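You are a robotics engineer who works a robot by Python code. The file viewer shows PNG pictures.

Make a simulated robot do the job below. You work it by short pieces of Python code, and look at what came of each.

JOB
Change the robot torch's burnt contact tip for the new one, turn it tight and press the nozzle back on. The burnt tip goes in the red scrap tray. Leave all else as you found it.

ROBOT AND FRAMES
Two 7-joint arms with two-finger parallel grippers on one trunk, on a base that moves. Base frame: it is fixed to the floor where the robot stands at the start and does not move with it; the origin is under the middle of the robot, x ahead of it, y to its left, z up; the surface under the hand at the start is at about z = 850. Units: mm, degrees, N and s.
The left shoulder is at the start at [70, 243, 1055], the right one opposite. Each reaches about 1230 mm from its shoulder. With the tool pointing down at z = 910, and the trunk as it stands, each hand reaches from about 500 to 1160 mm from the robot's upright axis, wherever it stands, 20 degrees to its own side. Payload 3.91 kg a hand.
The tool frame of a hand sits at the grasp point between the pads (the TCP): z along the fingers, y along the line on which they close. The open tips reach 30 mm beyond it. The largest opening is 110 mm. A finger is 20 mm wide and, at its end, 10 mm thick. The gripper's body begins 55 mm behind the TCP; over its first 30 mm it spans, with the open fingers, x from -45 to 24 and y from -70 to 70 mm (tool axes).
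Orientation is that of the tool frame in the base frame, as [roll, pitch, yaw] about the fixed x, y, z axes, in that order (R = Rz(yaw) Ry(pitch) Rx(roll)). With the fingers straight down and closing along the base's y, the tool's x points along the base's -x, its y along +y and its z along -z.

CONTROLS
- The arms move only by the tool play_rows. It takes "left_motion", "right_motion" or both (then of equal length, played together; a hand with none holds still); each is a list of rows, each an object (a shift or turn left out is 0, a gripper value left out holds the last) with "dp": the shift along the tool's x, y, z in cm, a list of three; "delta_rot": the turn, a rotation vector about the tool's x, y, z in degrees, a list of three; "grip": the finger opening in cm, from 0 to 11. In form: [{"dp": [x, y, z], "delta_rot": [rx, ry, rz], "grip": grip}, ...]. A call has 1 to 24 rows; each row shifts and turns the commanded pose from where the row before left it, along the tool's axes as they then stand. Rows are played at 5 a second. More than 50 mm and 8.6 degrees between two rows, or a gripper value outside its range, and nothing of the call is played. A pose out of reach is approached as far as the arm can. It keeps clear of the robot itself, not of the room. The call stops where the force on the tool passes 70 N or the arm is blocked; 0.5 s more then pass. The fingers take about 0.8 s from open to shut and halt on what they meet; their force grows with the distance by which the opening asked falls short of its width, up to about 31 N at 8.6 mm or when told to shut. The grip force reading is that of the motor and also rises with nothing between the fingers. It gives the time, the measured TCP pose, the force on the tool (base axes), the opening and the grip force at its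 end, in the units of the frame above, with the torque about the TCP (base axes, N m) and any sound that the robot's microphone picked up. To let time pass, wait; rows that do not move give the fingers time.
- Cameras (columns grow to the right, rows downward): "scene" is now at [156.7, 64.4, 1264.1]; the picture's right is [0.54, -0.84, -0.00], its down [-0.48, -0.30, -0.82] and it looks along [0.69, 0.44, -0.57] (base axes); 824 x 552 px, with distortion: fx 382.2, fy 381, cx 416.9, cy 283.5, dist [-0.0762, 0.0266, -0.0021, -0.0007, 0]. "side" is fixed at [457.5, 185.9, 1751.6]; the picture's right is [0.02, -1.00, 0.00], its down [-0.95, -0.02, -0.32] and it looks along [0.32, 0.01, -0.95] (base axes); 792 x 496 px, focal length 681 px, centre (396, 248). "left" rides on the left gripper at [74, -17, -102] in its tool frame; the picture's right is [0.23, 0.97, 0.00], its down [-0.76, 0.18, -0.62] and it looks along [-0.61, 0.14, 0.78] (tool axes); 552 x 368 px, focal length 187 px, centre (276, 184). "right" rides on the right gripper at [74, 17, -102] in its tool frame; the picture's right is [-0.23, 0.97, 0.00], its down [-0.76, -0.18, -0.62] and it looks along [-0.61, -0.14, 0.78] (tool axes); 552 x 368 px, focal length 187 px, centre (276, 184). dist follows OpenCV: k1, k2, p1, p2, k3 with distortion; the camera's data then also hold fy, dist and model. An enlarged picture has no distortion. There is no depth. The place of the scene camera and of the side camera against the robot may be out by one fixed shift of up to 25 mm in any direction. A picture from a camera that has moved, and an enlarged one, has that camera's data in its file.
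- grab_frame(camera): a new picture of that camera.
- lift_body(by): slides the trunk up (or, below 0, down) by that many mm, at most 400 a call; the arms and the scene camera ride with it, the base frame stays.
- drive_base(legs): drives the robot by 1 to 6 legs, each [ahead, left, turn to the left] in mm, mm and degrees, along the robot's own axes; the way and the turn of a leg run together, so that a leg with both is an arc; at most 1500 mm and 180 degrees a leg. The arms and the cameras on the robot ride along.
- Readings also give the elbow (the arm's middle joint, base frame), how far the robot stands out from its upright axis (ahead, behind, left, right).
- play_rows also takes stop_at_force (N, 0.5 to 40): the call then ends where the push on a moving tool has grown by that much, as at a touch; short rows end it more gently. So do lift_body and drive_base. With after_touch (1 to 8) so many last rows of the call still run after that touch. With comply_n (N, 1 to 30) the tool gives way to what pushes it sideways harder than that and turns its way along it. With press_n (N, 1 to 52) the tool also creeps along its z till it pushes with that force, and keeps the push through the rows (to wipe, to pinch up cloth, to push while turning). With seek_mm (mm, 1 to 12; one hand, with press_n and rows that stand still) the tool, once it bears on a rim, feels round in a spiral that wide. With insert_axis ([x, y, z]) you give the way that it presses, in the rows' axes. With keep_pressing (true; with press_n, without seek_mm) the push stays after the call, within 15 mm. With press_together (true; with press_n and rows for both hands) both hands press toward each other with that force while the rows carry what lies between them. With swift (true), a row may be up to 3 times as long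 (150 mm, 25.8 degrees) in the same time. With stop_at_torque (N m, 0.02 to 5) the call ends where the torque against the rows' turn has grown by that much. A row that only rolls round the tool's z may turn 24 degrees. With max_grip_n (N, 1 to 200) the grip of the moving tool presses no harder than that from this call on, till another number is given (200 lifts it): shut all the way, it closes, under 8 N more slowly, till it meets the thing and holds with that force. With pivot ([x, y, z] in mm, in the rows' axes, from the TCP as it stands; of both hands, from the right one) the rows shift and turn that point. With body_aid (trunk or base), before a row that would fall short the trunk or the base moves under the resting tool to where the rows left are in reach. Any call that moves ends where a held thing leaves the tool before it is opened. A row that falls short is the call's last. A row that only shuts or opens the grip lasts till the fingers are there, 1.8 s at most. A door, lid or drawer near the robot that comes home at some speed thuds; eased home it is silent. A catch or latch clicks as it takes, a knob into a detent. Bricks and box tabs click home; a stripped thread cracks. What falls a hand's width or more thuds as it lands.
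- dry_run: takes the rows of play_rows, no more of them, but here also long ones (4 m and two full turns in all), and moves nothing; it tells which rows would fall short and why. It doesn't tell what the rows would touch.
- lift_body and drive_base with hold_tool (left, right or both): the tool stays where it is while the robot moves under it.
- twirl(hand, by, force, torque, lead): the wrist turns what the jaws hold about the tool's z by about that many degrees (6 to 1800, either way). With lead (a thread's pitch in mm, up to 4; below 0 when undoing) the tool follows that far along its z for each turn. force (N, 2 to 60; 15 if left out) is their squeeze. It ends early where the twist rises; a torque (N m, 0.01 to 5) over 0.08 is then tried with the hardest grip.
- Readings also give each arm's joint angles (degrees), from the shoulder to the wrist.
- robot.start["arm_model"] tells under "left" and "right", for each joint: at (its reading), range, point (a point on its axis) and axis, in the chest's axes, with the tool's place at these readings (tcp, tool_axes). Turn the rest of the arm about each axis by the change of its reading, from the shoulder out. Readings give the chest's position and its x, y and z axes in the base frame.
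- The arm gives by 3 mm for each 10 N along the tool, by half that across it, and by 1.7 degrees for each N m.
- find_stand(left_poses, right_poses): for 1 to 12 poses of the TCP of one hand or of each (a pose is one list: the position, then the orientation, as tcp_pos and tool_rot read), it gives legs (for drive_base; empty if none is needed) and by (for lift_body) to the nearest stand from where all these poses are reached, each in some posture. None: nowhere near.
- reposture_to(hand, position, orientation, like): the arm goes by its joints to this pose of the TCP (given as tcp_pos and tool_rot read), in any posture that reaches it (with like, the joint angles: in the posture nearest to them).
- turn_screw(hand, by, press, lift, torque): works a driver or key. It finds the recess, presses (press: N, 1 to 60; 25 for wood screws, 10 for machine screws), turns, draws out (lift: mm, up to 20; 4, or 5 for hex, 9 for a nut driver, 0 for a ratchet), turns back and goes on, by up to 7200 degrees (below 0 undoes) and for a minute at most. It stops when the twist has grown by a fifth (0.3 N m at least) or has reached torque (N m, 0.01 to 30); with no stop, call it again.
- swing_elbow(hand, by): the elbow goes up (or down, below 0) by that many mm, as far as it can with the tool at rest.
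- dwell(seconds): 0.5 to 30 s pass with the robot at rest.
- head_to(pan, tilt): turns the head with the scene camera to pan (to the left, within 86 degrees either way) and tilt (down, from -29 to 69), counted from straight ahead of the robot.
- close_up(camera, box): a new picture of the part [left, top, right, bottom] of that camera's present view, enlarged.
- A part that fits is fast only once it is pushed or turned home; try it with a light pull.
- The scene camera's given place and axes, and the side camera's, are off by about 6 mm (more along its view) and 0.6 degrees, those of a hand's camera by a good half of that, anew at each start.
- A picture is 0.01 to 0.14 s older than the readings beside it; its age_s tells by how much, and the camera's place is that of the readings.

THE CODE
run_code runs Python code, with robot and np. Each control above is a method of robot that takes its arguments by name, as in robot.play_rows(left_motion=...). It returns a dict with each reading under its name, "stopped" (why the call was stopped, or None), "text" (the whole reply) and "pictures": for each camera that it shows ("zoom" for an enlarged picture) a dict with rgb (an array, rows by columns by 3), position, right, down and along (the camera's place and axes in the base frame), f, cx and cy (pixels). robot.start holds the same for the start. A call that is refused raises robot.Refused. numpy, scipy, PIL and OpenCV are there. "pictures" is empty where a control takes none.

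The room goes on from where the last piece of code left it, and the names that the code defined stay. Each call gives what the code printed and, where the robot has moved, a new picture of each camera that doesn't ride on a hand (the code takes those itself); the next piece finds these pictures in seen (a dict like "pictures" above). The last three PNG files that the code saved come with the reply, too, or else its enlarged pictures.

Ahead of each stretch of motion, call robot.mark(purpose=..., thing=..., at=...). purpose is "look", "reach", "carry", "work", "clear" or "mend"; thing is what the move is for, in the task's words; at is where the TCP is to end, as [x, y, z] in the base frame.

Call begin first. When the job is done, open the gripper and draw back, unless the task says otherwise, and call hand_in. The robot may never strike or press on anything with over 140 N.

Request:
begin()

```text
The code runs in /workdir/runs/start0.
clock: 0.0
left_tcp_pos: [595.2, 468.1, 1225.2]
left_tool_rot: [-179.9, 0.0, 179.9]
left_contact_force: [-0.4, -0.1, -0.2]
left_torque: [0.04, -0.01, -0.02]
left_width: 110.1
left_gripper_force: 0.0
left_joint angles: [-5.2, 125.1, 23.6, 108.4, 128.0, -92.5, 28.5]
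left_elbow: [134.1, 679.4, 1373.3]
right_tcp_pos: [754.1, -21.9, 1142.8]
right_tool_rot: [-179.8, 0.0, 180.0]
right_contact_force: [-0.5, 0.0, -0.2]
right_torque: [-0.02, 0.01, -0.02]
right_width: 110.1
right_gripper_force: 0.0
right_joint angles: [95.6, 25.0, -66.3, 94.3, -82.7, 115.3, -108.0]
right_elbow: [570.8, -441.7, 1120.0]
trunk travel left (down, up): [-500.0, 440.0]
robot x, y, heading: [2.3, 0.3, 0.1]
stands out: [812.0, 270.0, 780.0, 530.0]
chest position: [8.0, 3.1, 1054.6]
chest axes: [[1.0, 0.0, -0.0084], [0.0, 1.0, -0.0027], [0.0084, 0.0027, 1.0]]
head pan, tilt: [32.4, 34.4]
at 0 s; pictures: scene, side
```

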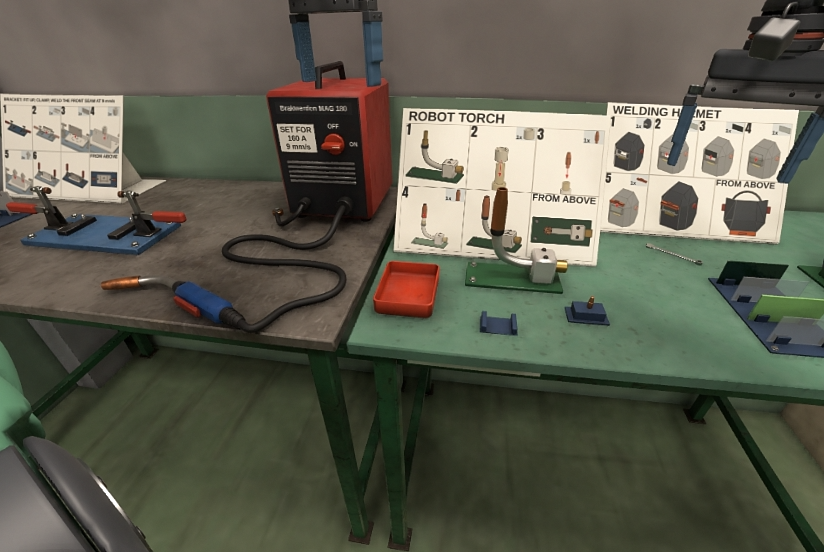

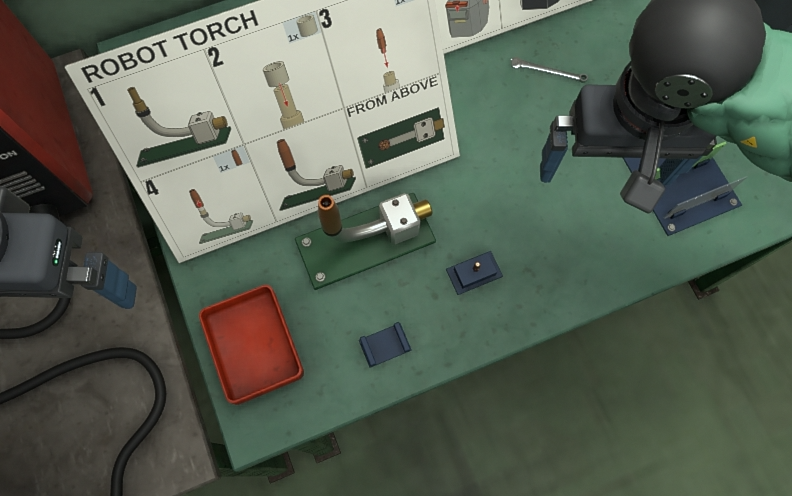

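```python
import numpy as np, cv2
from PIL import Image
print(robot.start.keys())
for k,v in robot.start['pictures'].items():
    print(k,{a:(b if a!='rgb' else b.shape) for a,b in v.items()})
print(robot.start['arm_model'])
z1=robot.close_up(camera='scene',box=[390,100,610,270])
z2=robot.close_up(camera='side',box=[60,0,470,270])
z3=robot.close_up(camera='side',box=[280,170,520,380])
```

```text
dict_keys(['stopped', 'text', 'clock', 'left_tcp_pos', 'left_tool_rot', 'left_contact_force', 'left_torque', 'left_width', 'left_gripper_force', 'left_joint angles', 'left_elbow', 'right_tcp_pos', 'right_tool_rot', 'right_contact_force', 'right_torque', 'right_width', 'right_gripper_force', 'right_joint angles', 'right_elbow', 'trunk travel left (down, up)', 'robot x, y, heading', 'stands out', 'chest position', 'chest axes', 'head pan, tilt', 'pictures', 'arm_model'])
scene {'position': array([ 156.7,   64.4, 1264.1]), 'right': array([ 0.5354, -0.8446, -0.0022]), 'down': array([-0.4839, -0.3047, -0.8204]), 'along': array([ 0.6922,  0.4403, -0.5718]), 'f': 382.2, 'cx': 416.9, 'cy': 283.5, 'fy': 381.0, 'dist': array([-0.0762,  0.0266, -0.0021, -0.0007,  0.    ]), 'model': 'radial', 'age_s': 0.052, 'rgb': (552, 824, 3)}
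right {'position': array([ 679.9,   -3.9, 1243.6]), 'right': array([ 0.2276,  0.9737, -0.002 ]), 'down': array([ 0.7618, -0.1767,  0.6233]), 'along': array([ 0.6065, -0.1434, -0.782 ]), 'f': 187.2, 'cx': 276.0, 'cy': 184.0, 'age_s': 0.047, 'rgb': (368, 552, 3)}
left {'position': array([ 522.4,  452.4, 1326.8]), 'right': array([-2.263e-01,  9.740e-01, -9.000e-04]), 'down': array([0.7616, 0.1776, 0.6233]), 'along': array([ 0.6073,  0.1404, -0.782 ]), 'f': 187.2, 'cx': 276.0, 'cy': 184.0, 'age_s': 0.037, 'rgb': (368, 552, 3)}
side {'position': array([ 457.5,  185.9, 1751.6]), 'right': array([ 0.0159, -0.9999,  0.    ]), 'down': array([-0.9477, -0.0151, -0.3189]), 'along': array([ 0.3189,  0.0051, -0.9478]), 'f': 681.4, 'cx': 396.0, 'cy': 248.0, 'age_s': 0.107, 'rgb': (496, 792, 3)}
{'left': {'at': [-5.2, 125.07, 23.57, 108.37, 128.02, -92.53, 28.48], 'range': [[-66.0, 170.0], [-23.0, 147.0], [-147.0, 147.0], [2.0, 144.0], [-164.0, 164.0], [-115.0, 115.0], [-172.0, 172.0]], 'point': [[61.1, 153.0, 1.7], [61.1, 239.7, 1.9], [68.8, 372.2, 95.2], [121.6, 672.9, 322.0], [274.5, 622.9, 354.2], [572.4, 461.3, 373.2], [573.3, 461.6, 318.3]], 'axis': [[0.0, -1.0, -0.0027], [0.9966, 0.0002, -0.0823], [-0.0473, -0.8169, -0.5748], [0.3367, 0.5287, -0.7791], [-0.8776, 0.4761, -0.0562], [-0.4762, -0.8793, -0.012], [-0.0163, -0.0048, 0.9999]], 'slides': [False, False, False, False, False, False, False], 'tcp': [575.5, 462.2, 183.3], 'tool_axes': [[-0.9999, -0.0006, -0.0163], [-0.0007, 1.0, 0.0048], [0.0163, 0.0048, -0.9999]]}, 'right': {'at': [95.62, 24.97, -66.26, 94.31, -82.69, 115.29, -108.01], 'range': [[-66.0, 170.0], [-23.0, 147.0], [-147.0, 147.0], [2.0, 144.0], [-164.0, 164.0], [-115.0, 115.0], [-172.0, 172.0]], 'point': [[61.2, -158.7, 0.8], [61.2, -245.3, 0.6], [207.4, -313.9, 16.0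], [561.3, -443.0, 68.6], [639.2, -319.3, 142.8], [731.8, -28.0, 290.6], [732.6, -27.8, 235.6]], 'axis': [[0.0, -1.0, -0.0027], [0.1063, 0.0027, -0.9943], [0.9014, -0.4224, 0.0952], [-0.2663, -0.3673, 0.8912], [0.2727, 0.8581, 0.4352], [-0.9509, 0.3093, -0.014], [0.016, 0.0041, -0.9999]], 'slides': [False, False, False, False, False, False, False], 'tcp': [734.8, -27.2, 100.6], 'tool_axes': [[-0.9999, 0.0001, -0.016], [0.0, 1.0, 0.0041], [0.016, 0.0041, -0.9999]]}}
at 0 s; pictures: 002_zoom.png, 003_zoom.png, 004_zoom.png
```

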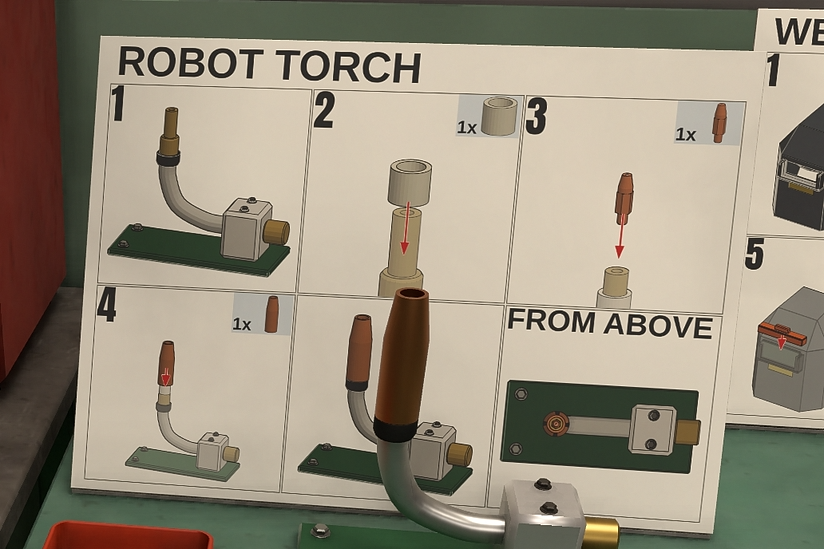

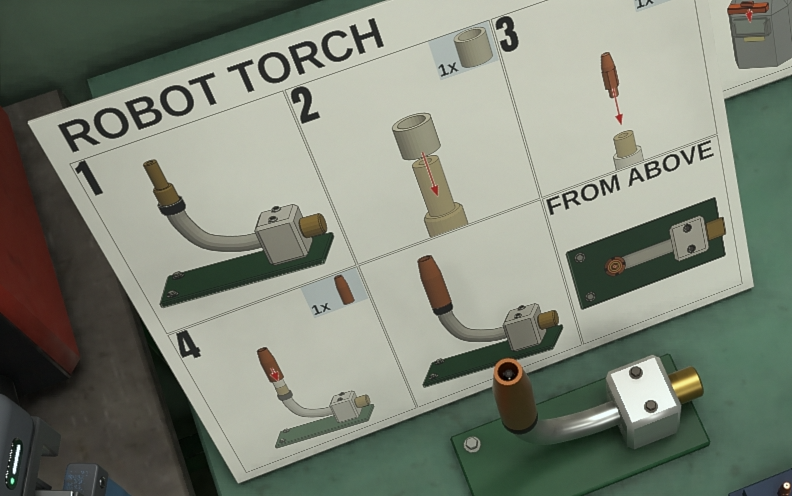

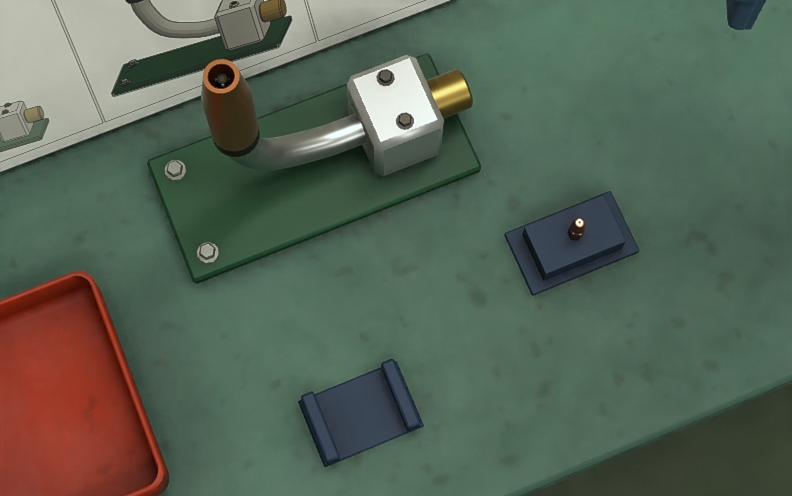

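```python
Z={}
Z['sc_noz']=robot.close_up(camera='scene',box=[440,175,578,267])
Z['sc_tip']=robot.close_up(camera='scene',box=[520,260,658,352])
Z['sd_noz']=robot.close_up(camera='side',box=[270,175,402,258])
for k,v in Z.items():
    p=v['pictures']['zoom']; print(k,{a:(b if a!='rgb' else b.shape) for a,b in p.items()})
```

```text
sc_noz {'position': array([ 156.7,   64.4, 1264.1]), 'right': array([ 0.5354, -0.8446, -0.0022]), 'down': array([-0.4839, -0.3047, -0.8204]), 'along': array([ 0.6922,  0.4403, -0.5718]), 'f': 2231.2, 'cx': -134.4, 'cy': 645.7, 'age_s': 0.052, 'rgb': (549, 824, 3)}
sc_tip {'position': array([ 156.7,   64.4, 1264.1]), 'right': array([ 0.5354, -0.8446, -0.0022]), 'down': array([-0.4839, -0.3047, -0.8204]), 'along': array([ 0.6922,  0.4403, -0.5718]), 'f': 2168.0, 'cx': -588.5, 'cy': 140.1, 'age_s': 0.052, 'rgb': (549, 824, 3)}
sd_noz {'position': array([ 457.5,  185.9, 1751.6]), 'right': array([ 0.0159, -0.9999,  0.    ]), 'down': array([-0.9477, -0.0151, -0.3189]), 'along': array([ 0.3189,  0.0051, -0.9478]), 'f': 4071.8, 'cx': 754.6, 'cy': 436.2, 'age_s': 0.107, 'rgb': (496, 792, 3)}
at 0 s; pictures: 005_zoom.png, 006_zoom.png, 007_zoom.png
```

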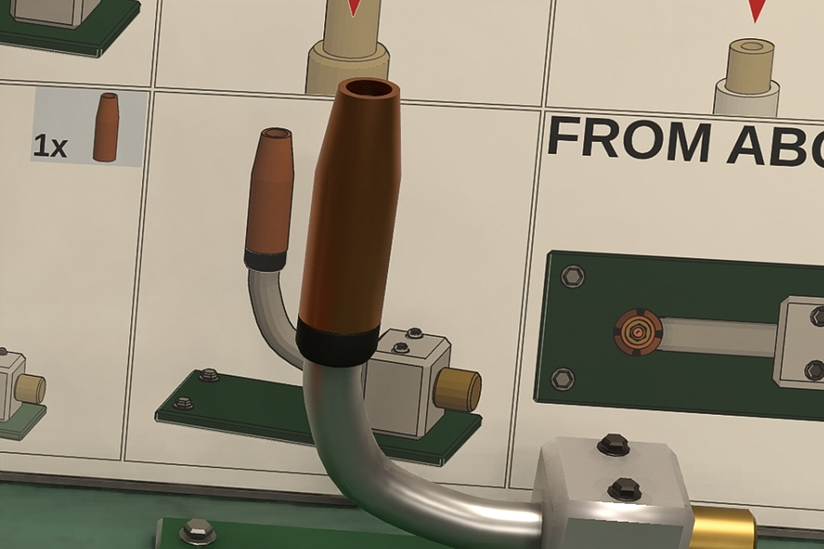

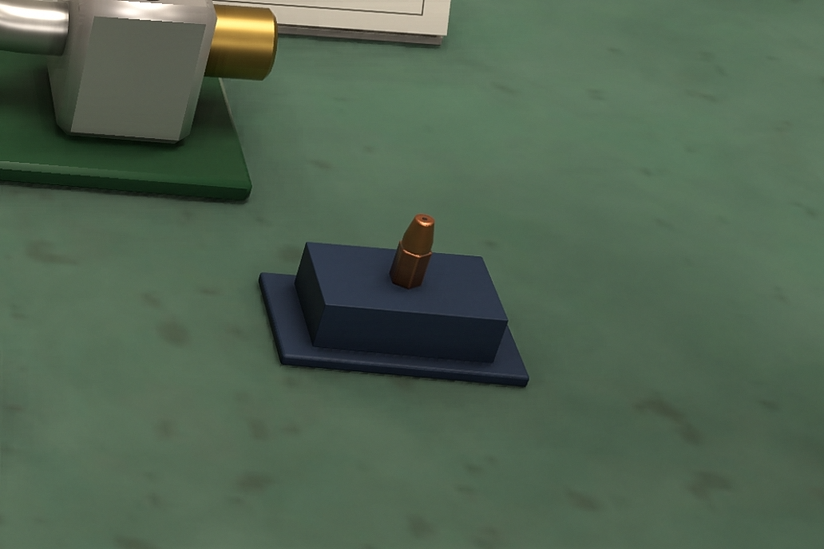

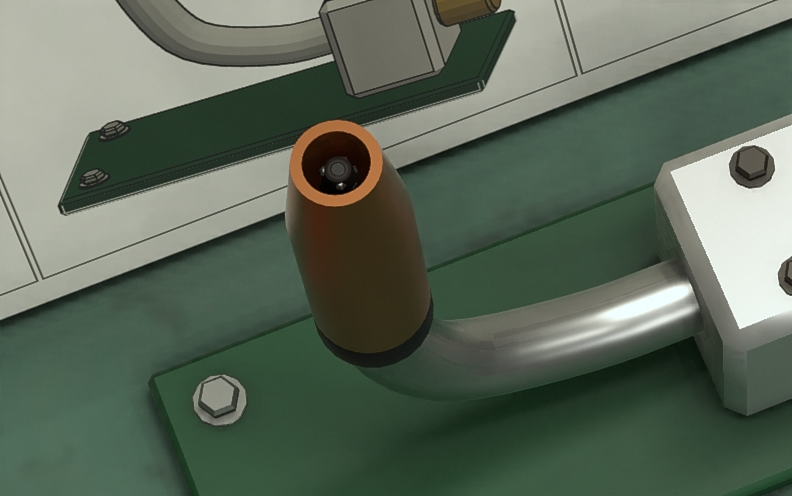

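```python
Z['sd_tip']=robot.close_up(camera='side',box=[410,230,542,313])
Z['sd_rest']=robot.close_up(camera='side',box=[320,303,452,386])
Z['sd_sp']=robot.close_up(camera='side',box=[480,30,612,113])
```

```text
at 0 s; pictures: 008_zoom.png, 009_zoom.png, 010_zoom.png
```

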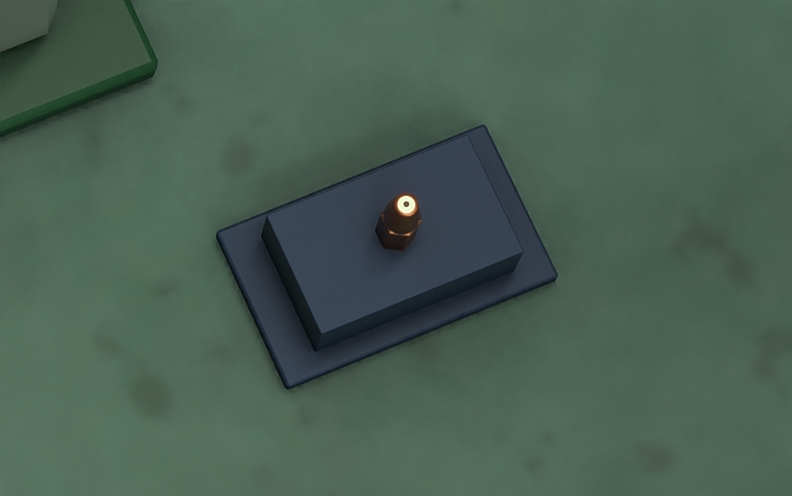

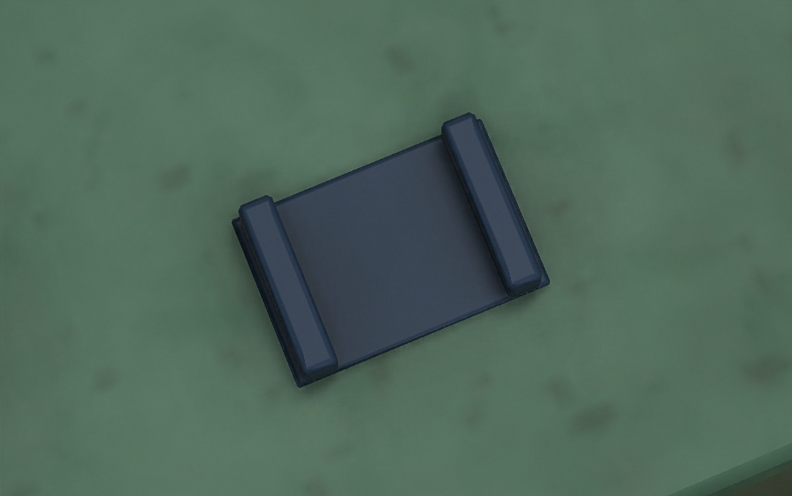

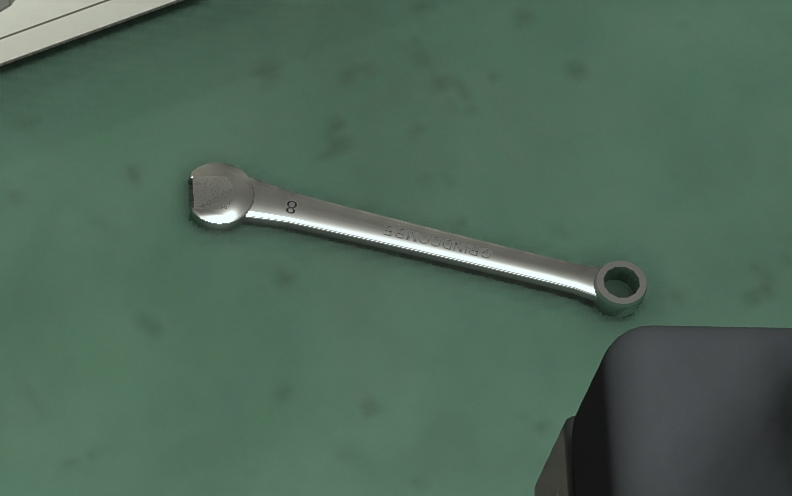

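```python
Z['card3']=robot.close_up(camera='scene',box=[470,115,608,207])
a=robot.grab_frame(camera='right'); b=robot.grab_frame(camera='left')
Image.fromarray(Z['card3']['pictures']['zoom']['rgb']).save('c3.png')
Image.fromarray(a['pictures']['right']['rgb']).resize((1104,736)).save('r.png')
Image.fromarray(b['pictures']['left']['rgb']).resize((1104,736)).save('l.png')
```

```text
at 0 s; pictures: c3.png, r.png, l.png
```

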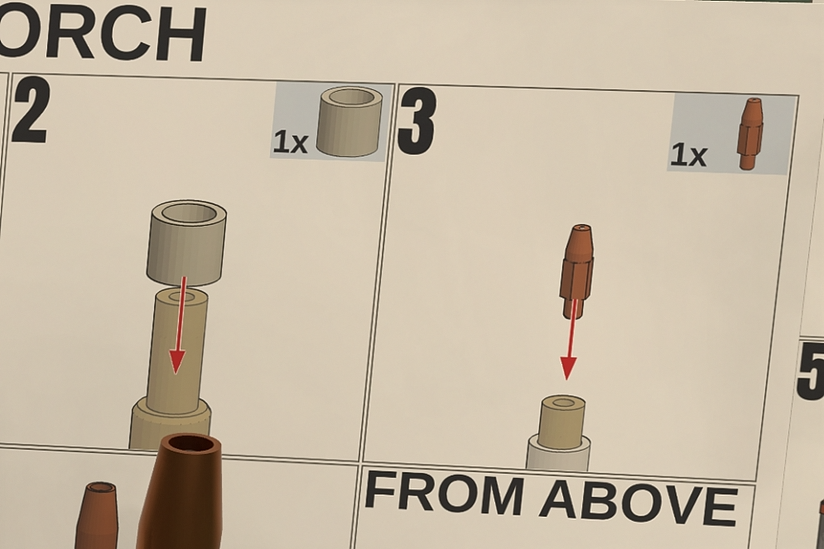

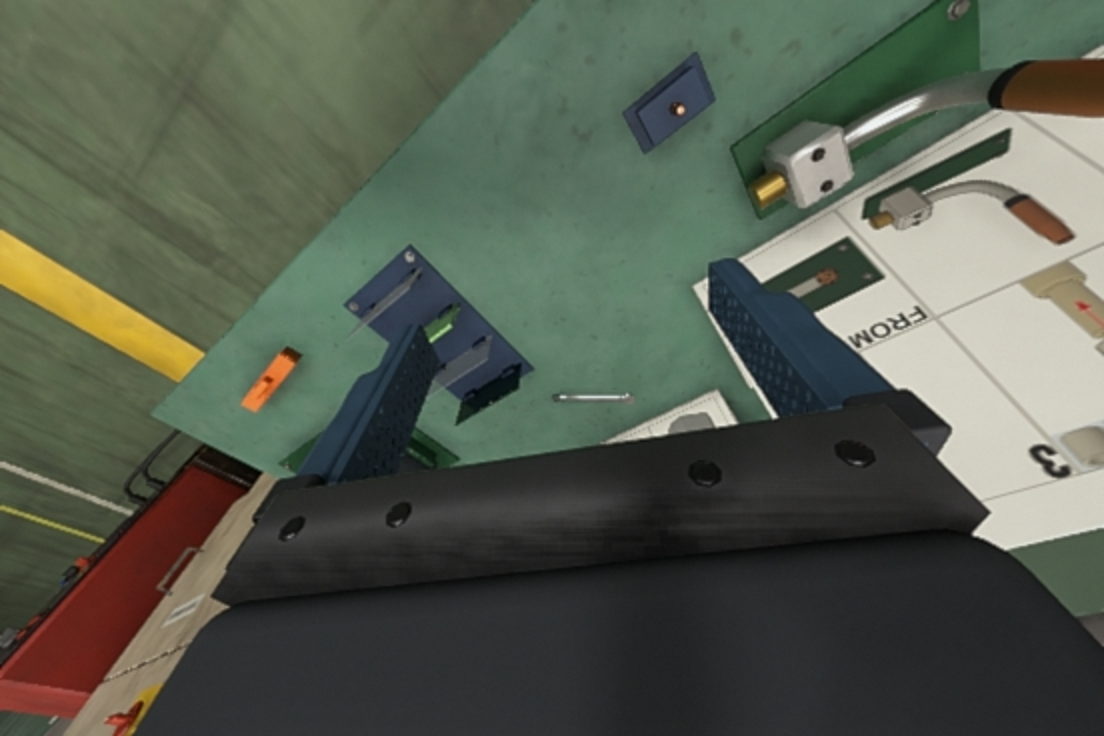

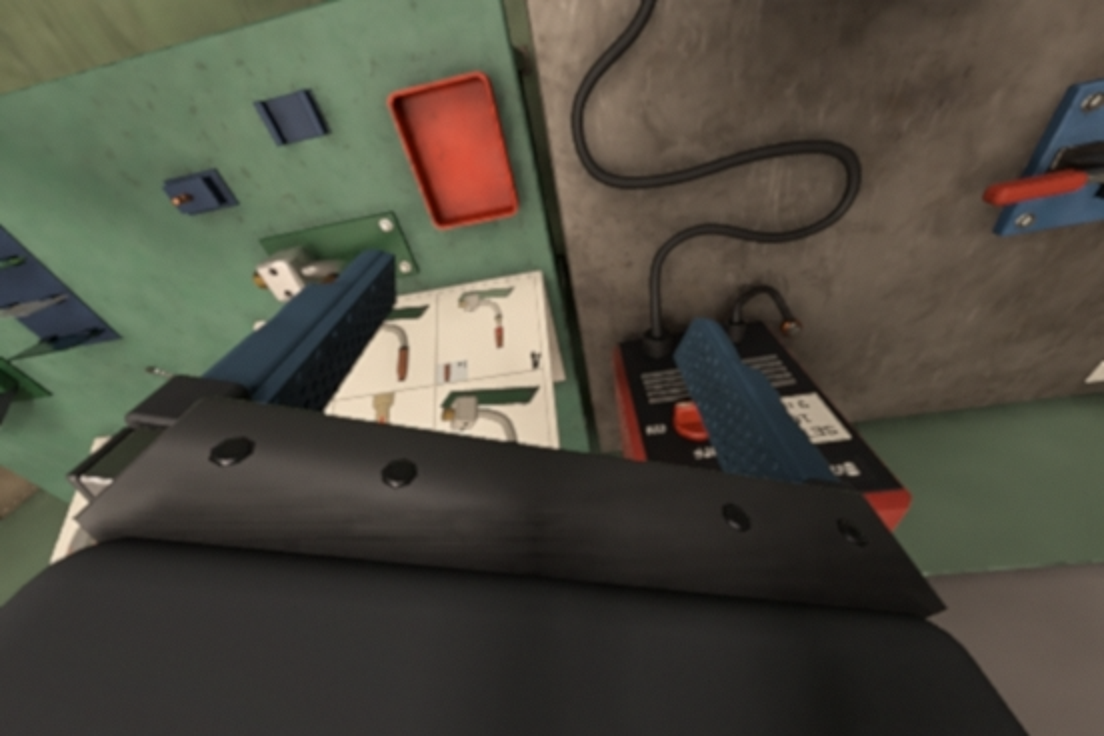

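```python
from scipy.spatial.transform import Rotation as Rot
def P(r): 
    p=r['pictures']; return p['zoom'] if 'zoom' in p else list(p.values())[0]
def ray(p,u,v):
    if 'dist' in p and p.get('dist') is not None:
        K=np.array([[p['f'],0,p['cx']],[0,p['fy'],p['cy']],[0,0,1]])
        x,y=cv2.undistortPoints(np.array([[[u,v]]],float),K,np.array(p['dist']))[0,0]
    else:
        x=(u-p['cx'])/p['f']; y=(v-p['cy'])/p['f']
    d=np.array(p['along'])+x*np.array(p['right'])+y*np.array(p['down'])
    return np.array(p['position'],float),d/np.linalg.norm(d)
def tri(*obs):
    A=np.zeros((3,3));b=np.zeros(3);rs=[ray(*o) for o in obs]
    for o,d in rs:
        M=np.eye(3)-np.outer(d,d);A+=M;b+=M@o
    x=np.linalg.solve(A,b)
    return x.round(1),[round(float(np.linalg.norm(np.cross(x-o,d))),1) for o,d in rs]
def onz(p,u,v,z):
    o,d=ray(p,u,v); return (o+d*(z-o[2])/d[2]).round(1)
def proj(p,X):
    q=np.array(X,float)-p['position']; z=q@p['along']
    return np.array([p['cx']+p['f']*(q@p['right'])/z,p['cy']+p['f']*(q@p['down'])/z])
Z['r_tip']=robot.close_up(camera='right',box=[290,15,382,77])
Z['r_torch']=robot.close_up(camera='right',box=[400,0,552,101])
Z['l_tip']=robot.close_up(camera='left',box=[70,30,208,122])
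```

```text
at 0 s; pictures: 014_zoom.png, 015_zoom.png, 016_zoom.png
```

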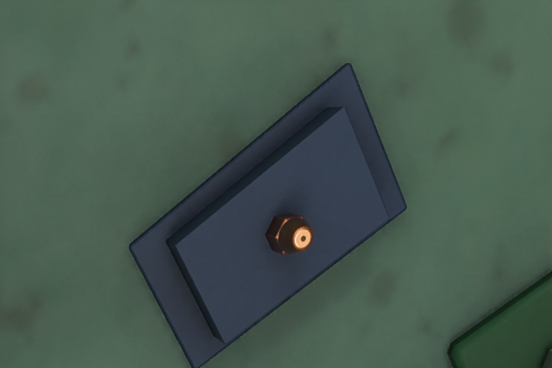

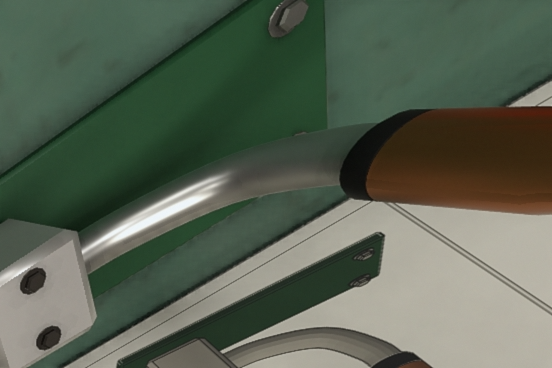

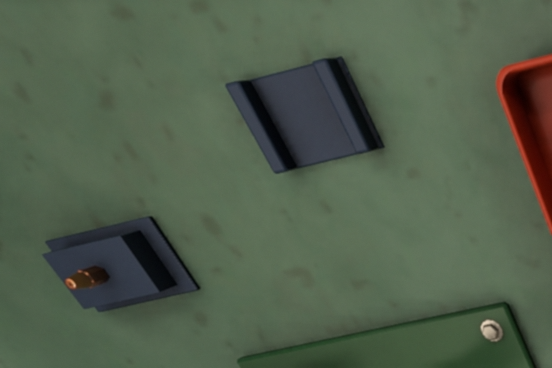

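```python
p={k:P(v) for k,v in Z.items()}
S=robot.start['pictures']
print('tip top, all',tri((p['sc_tip'],424.5,218.5),(p['sd_tip'],406.3,204),(p['r_tip'],303,238.5),(p['l_tip'],70.5,283.5)))
print('tip top, hands',tri((p['r_tip'],303,238.5),(p['l_tip'],70.5,283.5)))
print('tip top, fixed',tri((p['sc_tip'],424.5,218.5),(p['sd_tip'],406.3,204)))
print('noz top, fixed',tri((p['sc_noz'],369.5,88.5),(p['sd_noz'],336,163.5)))
print('bolt a fixed',tri((p['sc_noz'],197,526),(p['sd_noz'],219,397)))
print('bolt blk fixed',tri((p['sc_noz'],613,439),(p['sd_noz'],752,162)))
print('bolt near hands',tri((p['r_torch'],293,16),(p['l_tip'],490,329)))
# holder corners
print('holder top corner, fixed',tri((p['sc_tip'],326,306),(p['sd_tip'],322,334)),tri((p['sc_tip'],507,320),(p['sd_tip'],522,252)),tri((p['sc_tip'],306,243),(p['sd_tip'],268,215)))
print('holder top corner, hands',tri((p['r_tip'],344,108),(p['l_tip'],122,236)),tri((p['r_tip'],176,244),(p['l_tip'],43,254)))
print('holder base corner, fixed',tri((p['sc_tip'],281,358),(p['sd_tip'],287,387)),tri((p['sc_tip'],528,379),(p['sd_tip'],557,277)))
print('holder base corner, hands',tri((p['r_tip'],348,64),(p['l_tip'],150,216)),tri((p['r_tip'],130,245),(p['l_tip'],46,241)))
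```

```text
tip top, all (array([723.6,  83.9, 898.3]), [3.4, 1.0, 2.6, 2.8])
tip top, hands (array([723.5,  84. , 902.3]), [1.7, 1.7])
tip top, fixed (array([724.9,  84.1, 894.3]), [1.6, 1.6])
noz top, fixed (array([ 754. ,  271.7, 1029.3]), [0.9, 0.9])
bolt a fixed (array([764. , 315.5, 862.3]), [0.9, 0.9])
bolt blk fixed (array([802.9, 193.6, 914.3]), [1.7, 1.7])
bolt near hands (array([711.4, 290.4, 869.3]), [2.3, 2.3])
holder top corner, fixed (array([701.3, 100.6, 871.6]), [1.3, 1.3]) (array([720.9,  55.7, 872.5]), [1.6, 1.6]) (array([729. , 112.6, 871.3]), [1.6, 1.6])
holder top corner, hands (array([700.8, 100.7, 879. ]), [1.8, 1.8]) (array([720. ,  56.2, 880.5]), [1.6, 1.6])
holder base corner, fixed (array([693.3, 107.3, 854.9]), [1.5, 1.5]) (array([720. ,  45.4, 856. ]), [1.6, 1.6])
holder base corner, hands (array([692.7, 106.4, 862.5]), [1.9, 1.9]) (array([719.1,  46.3, 864.2]), [1.6, 1.6])
at 0 s; pictures: none, as the robot has not moved
```

```python
sc,sd=S['scene'],S['side']
print('card TL',tri((sc,403,108),(sd,66,67)))
print('card BL',tri((sc,394,251),(sd,180,262)))
print('card BR',tri((sc,596,265),(sd,459,157)))
for n,a,b in [('tray FL',(390,262),(199,312)),('tray FR',(439,265),(270,285)),('tray NR',(431,308),(304,375)),('tray NL',(373,302),(232,405))]:
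    print(n,tri((sc,*a),(sd,*b)))
print('welder base corner',onz(sc,370,221,852),onz(sc,290,215,852),onz(sd,92,203,852))
print('welder top', tri((sc,364,90),(S['left'],455,247)))
# nozzle sizes
o,d=ray(p['sc_noz'],369.5,88.5); top=np.array([754,271.7,1029.3])
dep=(top-o)@p['sc_noz']['along']; print('top dia',61/2231.2*dep, 'side',93/4071.8*((top-sd['position'])@sd['along']), 'bore',68/4071.8*((top-sd['position'])@sd['along']))
for z in range(1030,930,-5): print(z,proj(p['sc_noz'],[754,271.7,z]).round(),proj(p['sd_noz'],[754,271.7,z]).round(),proj(p['r_torch'],[754,271.7,z]).round(), round((np.array([754,271.7,z])-o)@p['sc_noz']['along']/2231.2,4))
```

```text
card TL (array([ 873.2,  552. , 1113.3]), [1.4, 1.4])
card BL (array([735.2, 490.2, 850.4]), [0.5, 0.5])
card BR (array([898.7, 103.1, 857.4]), [1.5, 1.5])
tray FL (array([659.7, 447.1, 876.2]), [1.0, 1.0])
tray FR (array([696.2, 357.3, 879.8]), [0.6, 0.6])
tray NR (array([579. , 305.5, 876.8]), [0.4, 0.4])
tray NL (array([539.9, 393.5, 878.4]), [0.6, 0.6])
welder base corner [822.8 625.1 852. ] [742.5 823.8 852. ] [820.9 624.9 852. ]
welder top (array([ 586.9,  481.2, 1239. ]), [71.0, 71.0])
top dia 17.469530875761922 side 17.805792379291713 bore 13.019289051525123
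1030 [373.  86.] [331. 163.] [676. 174.] 0.2862
1025 [371. 103.] [333. 173.] [651. 173.] 0.2875
1020 [369. 120.] [336. 183.] [627. 172.] 0.2888
1015 [366. 136.] [338. 193.] [604. 171.] 0.2901
1010 [364. 152.] [341. 203.] [582. 170.] 0.2913
1005 [362. 169.] [343. 212.] [561. 169.] 0.2926
1000 [360. 185.] [346. 221.] [541. 168.] 0.2939
995 [358. 200.] [348. 231.] [522. 167.] 0.2952
990 [356. 216.] [350. 240.] [503. 167.] 0.2965
985 [354. 232.] [353. 249.] [485. 166.] 0.2977
980 [352. 247.] [355. 258.] [468. 165.] 0.299
975 [350. 263.] [357. 267.] [451. 164.] 0.3003
970 [348. 278.] [360. 275.] [435. 164.] 0.3016
965 [346. 293.] [362. 284.] [420. 163.] 0.3029
960 [344. 308.] [364. 292.] [405. 162.] 0.3041
955 [342. 323.] [366. 301.] [390. 162.] 0.3054
950 [340. 338.] [368. 309.] [376. 161.] 0.3067
945 [338. 352.] [370. 317.] [363. 161.] 0.308
940 [336. 367.] [373. 326.] [350. 160.] 0.3093
935 [334. 381.] [375. 334.] [337. 160.] 0.3106
at 0 s; pictures: none, as the robot has not moved
```

```python
from scipy.spatial.transform import Slerp
from scipy.interpolate import CubicSpline, PchipInterpolator
last=dict(robot.start)
def Rm(rpy): return Rot.from_euler('xyz',rpy,degrees=True)
def down(yaw=180): return Rm([180,0,yaw])
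def pose(h,r=None):
    r=r or last; return np.array(r[h+'_tcp_pos'],float),Rm(r[h+'_tool_rot'])
def rows_from(p0,R0,ps,Rs,gs=None):
    rows=[]
    for i,(q,R) in enumerate(zip(ps,Rs)):
        row={'dp':(R0.inv().apply(np.array(q)-p0)/10).tolist(),'delta_rot':np.degrees((R0.inv()*R).as_rotvec()).tolist()}
        if gs is not None and gs[i] is not None: row['grip']=float(gs[i])
        rows.append(row); p0=np.array(q,float);R0=R
    return rows
def path(h,way,R1=None,n=10,g=None,start=None,ease=True):
    p0,R0=start or pose(h)
    pts=np.array([p0]+[np.array(w,float) for w in way])
    s=np.r_[0,np.cumsum(np.linalg.norm(np.diff(pts,axis=0),axis=1)+1e-6)]
    f=PchipInterpolator(s/s[-1],pts)
    uu=np.linspace(0,1,400); dense=f(uu); L=np.r_[0,np.cumsum(np.linalg.norm(np.diff(dense,axis=0),axis=1)+1e-9)]
    t=np.arange(1,n+1)/n
    e=(0.35*t+0.65*(3*t**2-2*t**3)) if ease else t
    ps=f(np.interp(e*L[-1],L,uu))
    R1=R1 if R1 is not None else R0
    Rs=Slerp([0,1],Rot.concatenate([R0,R1]))(np.clip(e,0,1))
    gs=None
    if g is not None:
        g0,g1=g; gs=[g0+(g1-g0)*min(1,x*1.5) for x in t]
    return rows_from(p0,R0,ps,Rs,gs)
def show(r,hs=('left','right')):
    global last
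    last=r
    print('stopped:',r['stopped'],'clock',r['clock'])
    for h in hs:
        print(h,r[h+'_tcp_pos'],r[h+'_tool_rot'],'F',r[h+'_contact_force'],'T',r[h+'_torque'],'w',r[h+'_width'],'gf',r[h+'_gripper_force'],'q',r[h+'_joint angles'])
def dry(h,ps,Rs):
    p0,R0=pose(h); r=robot.dry_run(**{h+'_motion':rows_from(p0,R0,ps,Rs)}); print(r['text'])
dry('left',[[754,272,1090],[754,272,1000],[754,272,1120],[620,600,1130]],[down()]*4)
dry('right',[[754,272,1090],[754,272,1030],[754,272,1030],[754,272,1030],[754,272,1030],[754,272,1090],[625,365,1000],[625,365,905],[724,84,980],[724,84,905],[724,84,1080],[754,272,1080]],[down(),down(),down(240),down(180),down(120)]+[down()]*7)
```

```text
every row is in reach
every row is in reach
at 0 s; pictures: scene, side
```

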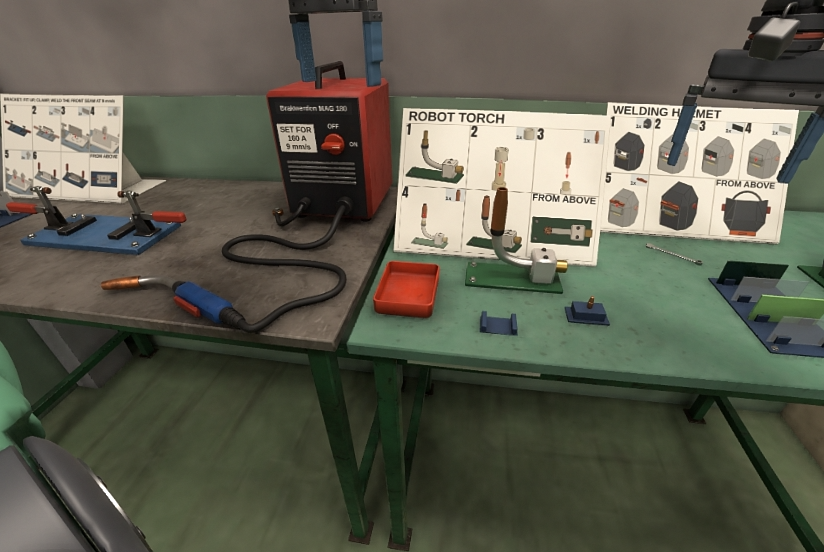

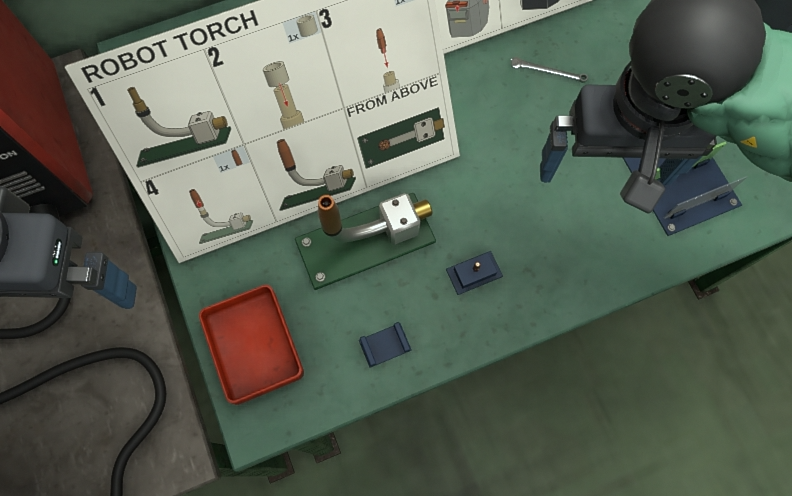

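```python
robot.mark(purpose='reach',thing='nozzle',at=[754,272,1003])
rows=path('left',[[715,320,1150],[754,272,1082]],down(),n=11,g=(11,4.5))
r=robot.play_rows(left_motion=rows); show(r)
Z['l1']=robot.close_up(camera='left',box=[184,80,368,203])
Z['l1f']=robot.grab_frame(camera='left')
Z['s1']=robot.close_up(camera='scene',box=[420,110,600,230])
Image.fromarray(P(Z['l1'])['rgb']).save('a.png');Image.fromarray(P(Z['l1f'])['rgb']).save('b.png');Image.fromarray(P(Z['s1'])['rgb']).save('c.png')
```

```text
stopped: None clock 3.5
left [754.2, 273.0, 1081.1] [179.9, -0.2, -179.9] F [0.1, 0.6, 0.4] T [0.02, -0.01, 0.02] w 45.1 gf 0.0 q [-41.4, 137.0, 48.2, 102.5, 121.7, -79.5, 43.9]
right [754.0, -22.0, 1142.8] [-179.8, -0.1, 180.0] F [0.2, 0.2, 1.1] T [0.0, -0.01, 0.0] w 110.1 gf 0.1 q [95.7, 24.9, -66.3, 94.5, -82.6, 115.4, -107.7]
at 3 s; pictures: scene, side, a.png, b.png, c.png
```

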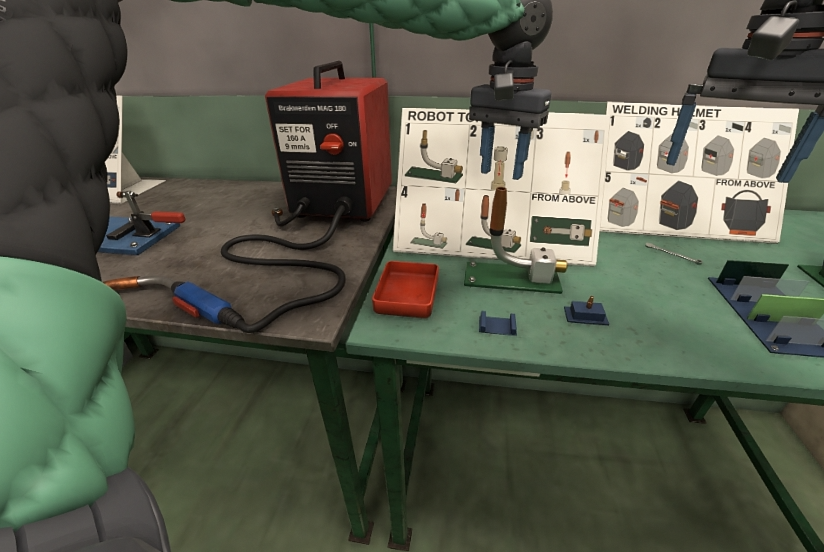

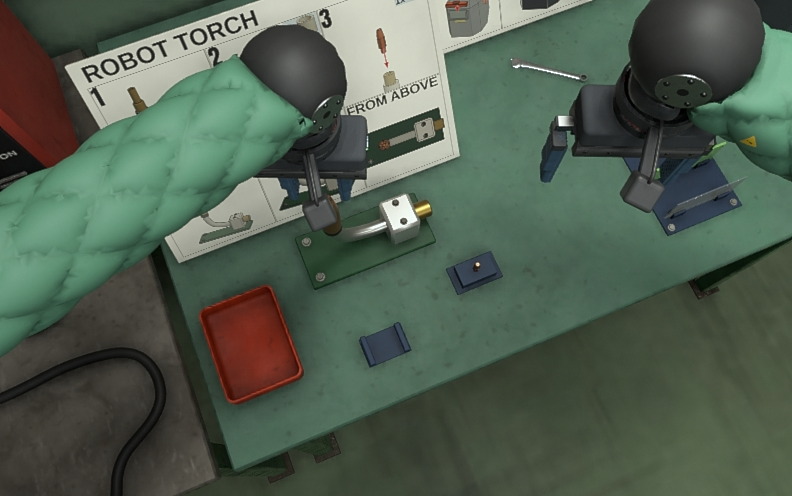

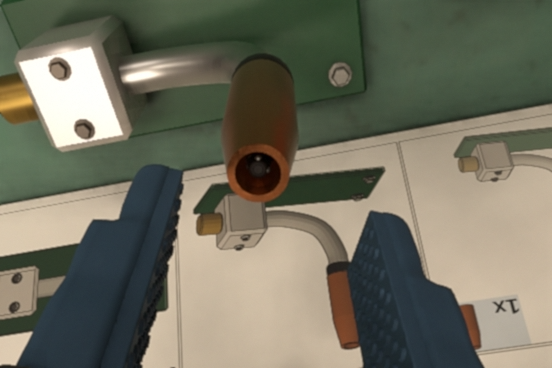

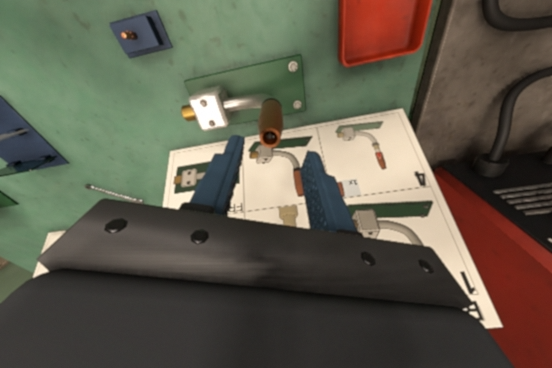

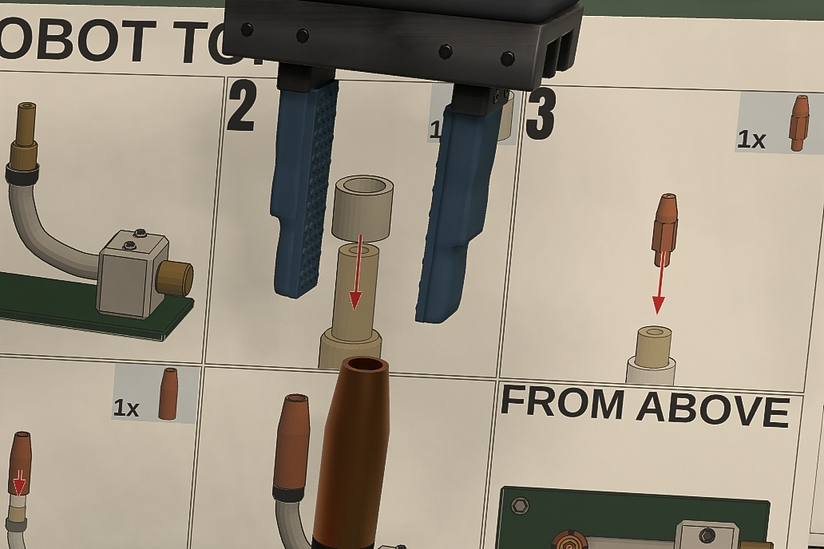

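```python
p={k:P(v) for k,v in Z.items()}
def tp(h,r,v): 
    q,R=pose(h,r); return q+R.apply(v)
def overlay(pp,pts,name,scale=2):
    im=cv2.resize(np.ascontiguousarray(pp['rgb']),None,fx=scale,fy=scale,interpolation=cv2.INTER_CUBIC)
    for X in pts:
        u,v=(proj(pp,X)+0.0)*scale; cv2.drawMarker(im,(int(round(u)),int(round(v))),(255,0,255),cv2.MARKER_CROSS,9,1)
    Image.fromarray(im).save(name)
w=last['left_width']/2
pts=[tp('left',last,[x,y,30]) for x in(-10,10) for y in(-w,w)]+[tp('left',last,[x,y,-30]) for x in(-10,10) for y in(-w,w)]
overlay(p['l1'],pts+[[754,271.7,1029.3]],'a.png');overlay(p['s1'],pts+[[754,271.7,1029.3]],'b.png',1.5)
print(tri((p['l1'],258,172),(p['s1'],366,364)),tri((p['l1'],258,172),(p['sd_noz'],336,163.5)))
print('bolt far',tri((p['l1'],341,75),(p['sd_noz'],219,397)),tri((p['l1'],341,75),(p['sc_noz'],197,526)))
print('blk far',tri((p['l1'],84,130),(p['r_torch'],48,340)),tri((p['l1'],59,69),(p['r_torch'],33,282)))
print(last['chest position'],last['chest axes'],last['robot x, y, heading'])
```

```text
(array([ 748. ,  269.4, 1032. ]), [1.1, 1.1]) (array([ 759.4,  271.3, 1012.2]), [2.3, 2.3])
bolt far (array([749.1, 307.1, 904.9]), [1.4, 1.4]) (array([757.8, 313.2, 866.2]), [0.8, 0.8])
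blk far (array([799. , 191.4, 919.6]), [1.9, 1.9]) (array([773.2, 180.1, 920.4]), [2.0, 2.0])
[10.2, 1.8, 1055.3] [[0.9999, 0.0, -0.0101], [0.0, 1.0, -0.0016], [0.0101, 0.0016, 0.9999]] [2.3, 0.3, 0.1]
at 3 s; pictures: a.png, b.png
```

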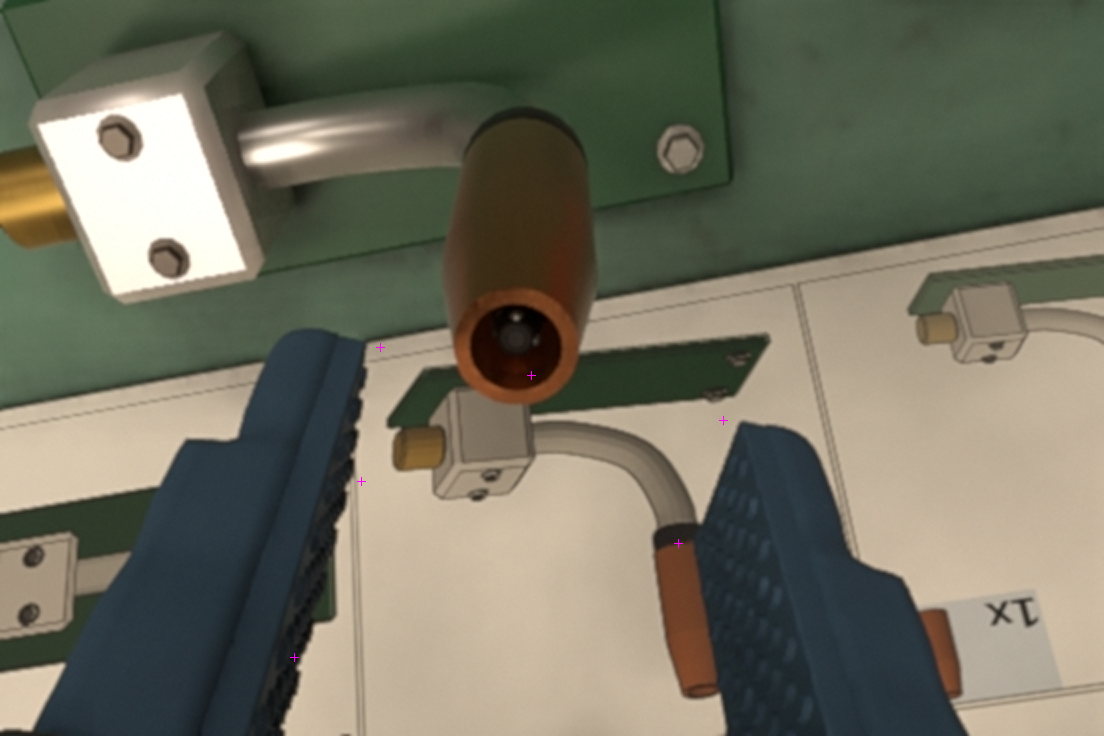

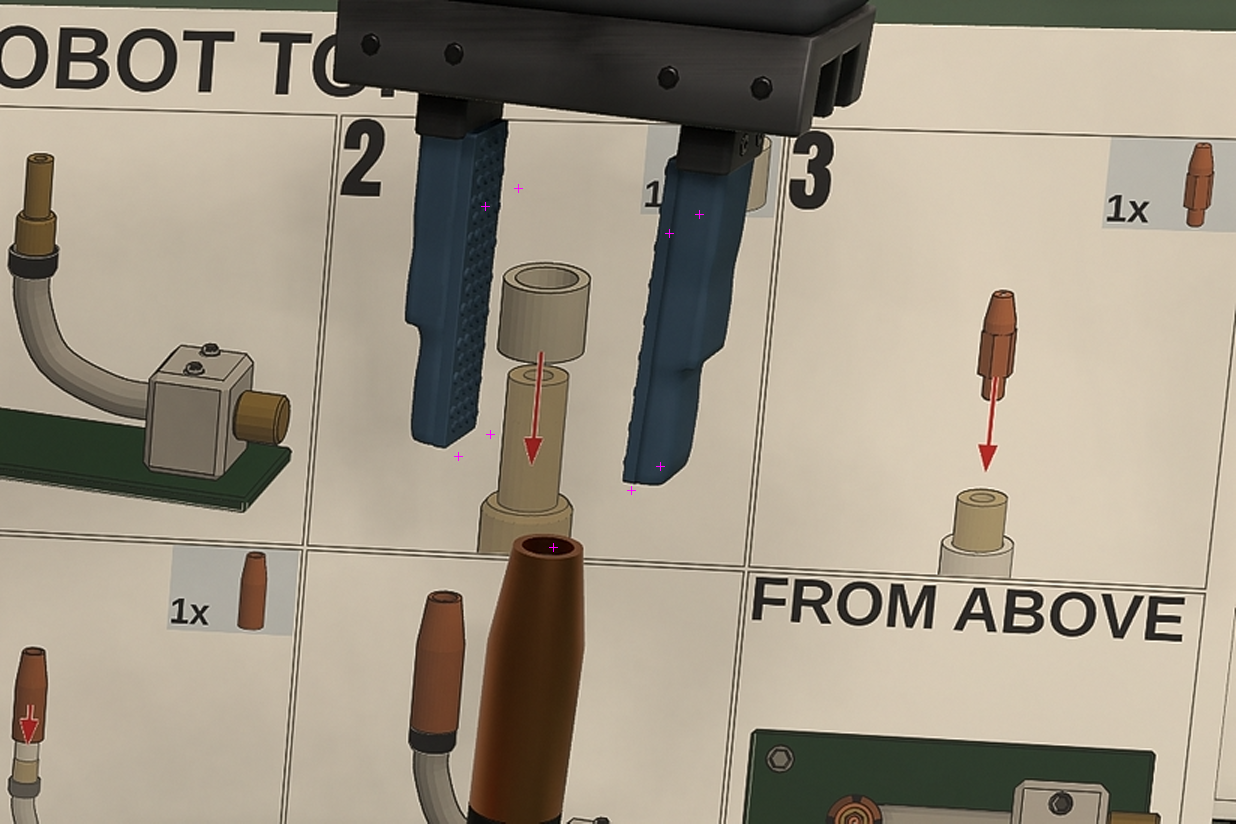

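```python
import time
def tiles(cam,x0,y0,nx,ny,w,h):
    out=[]
    for j in range(ny):
        for i in range(nx):
            out.append(P(robot.close_up(camera=cam,box=[x0+i*w,y0+j*h,x0+(i+1)*w,y0+(j+1)*h])))
    return out
t0=time.time()
V={}
V['left2']=dict(cam='left',r=last,t=tiles('left',92,0,2,2,184,123))
V['right1']=dict(cam='right',r=last,t=tiles('right',184,0,2,2,184,123))
V['scene2']=dict(cam='scene',r=last,t=tiles('scene',370,90,2,2,206,138))
V['side2']=dict(cam='side',r=last,t=tiles('side',150,0,2,3,264,165))
print(time.time()-t0)
for k,v in V.items(): print(k,[ (t['f'],t['rgb'].shape) for t in v['t']][:2])
Image.fromarray(np.vstack([np.hstack([t['rgb'] for t in V['right1']['t'][i:i+2]]) for i in (0,2)])).save('a.png')
Image.fromarray(np.vstack([np.hstack([t['rgb'] for t in V['left2']['t'][i:i+2]]) for i in (0,2)])).save('b.png')
```

```text
12.65078330039978
left2 [(560.1, (368, 552, 3)), (560.1, (368, 552, 3))]
right1 [(560.1, (368, 552, 3)), (560.1, (368, 552, 3))]
scene2 [(1463.0, (549, 824, 3)), (1402.3, (549, 824, 3))]
side2 [(2044.1, (496, 792, 3)), (2044.1, (496, 792, 3))]
at 3 s; pictures: a.png, b.png
```

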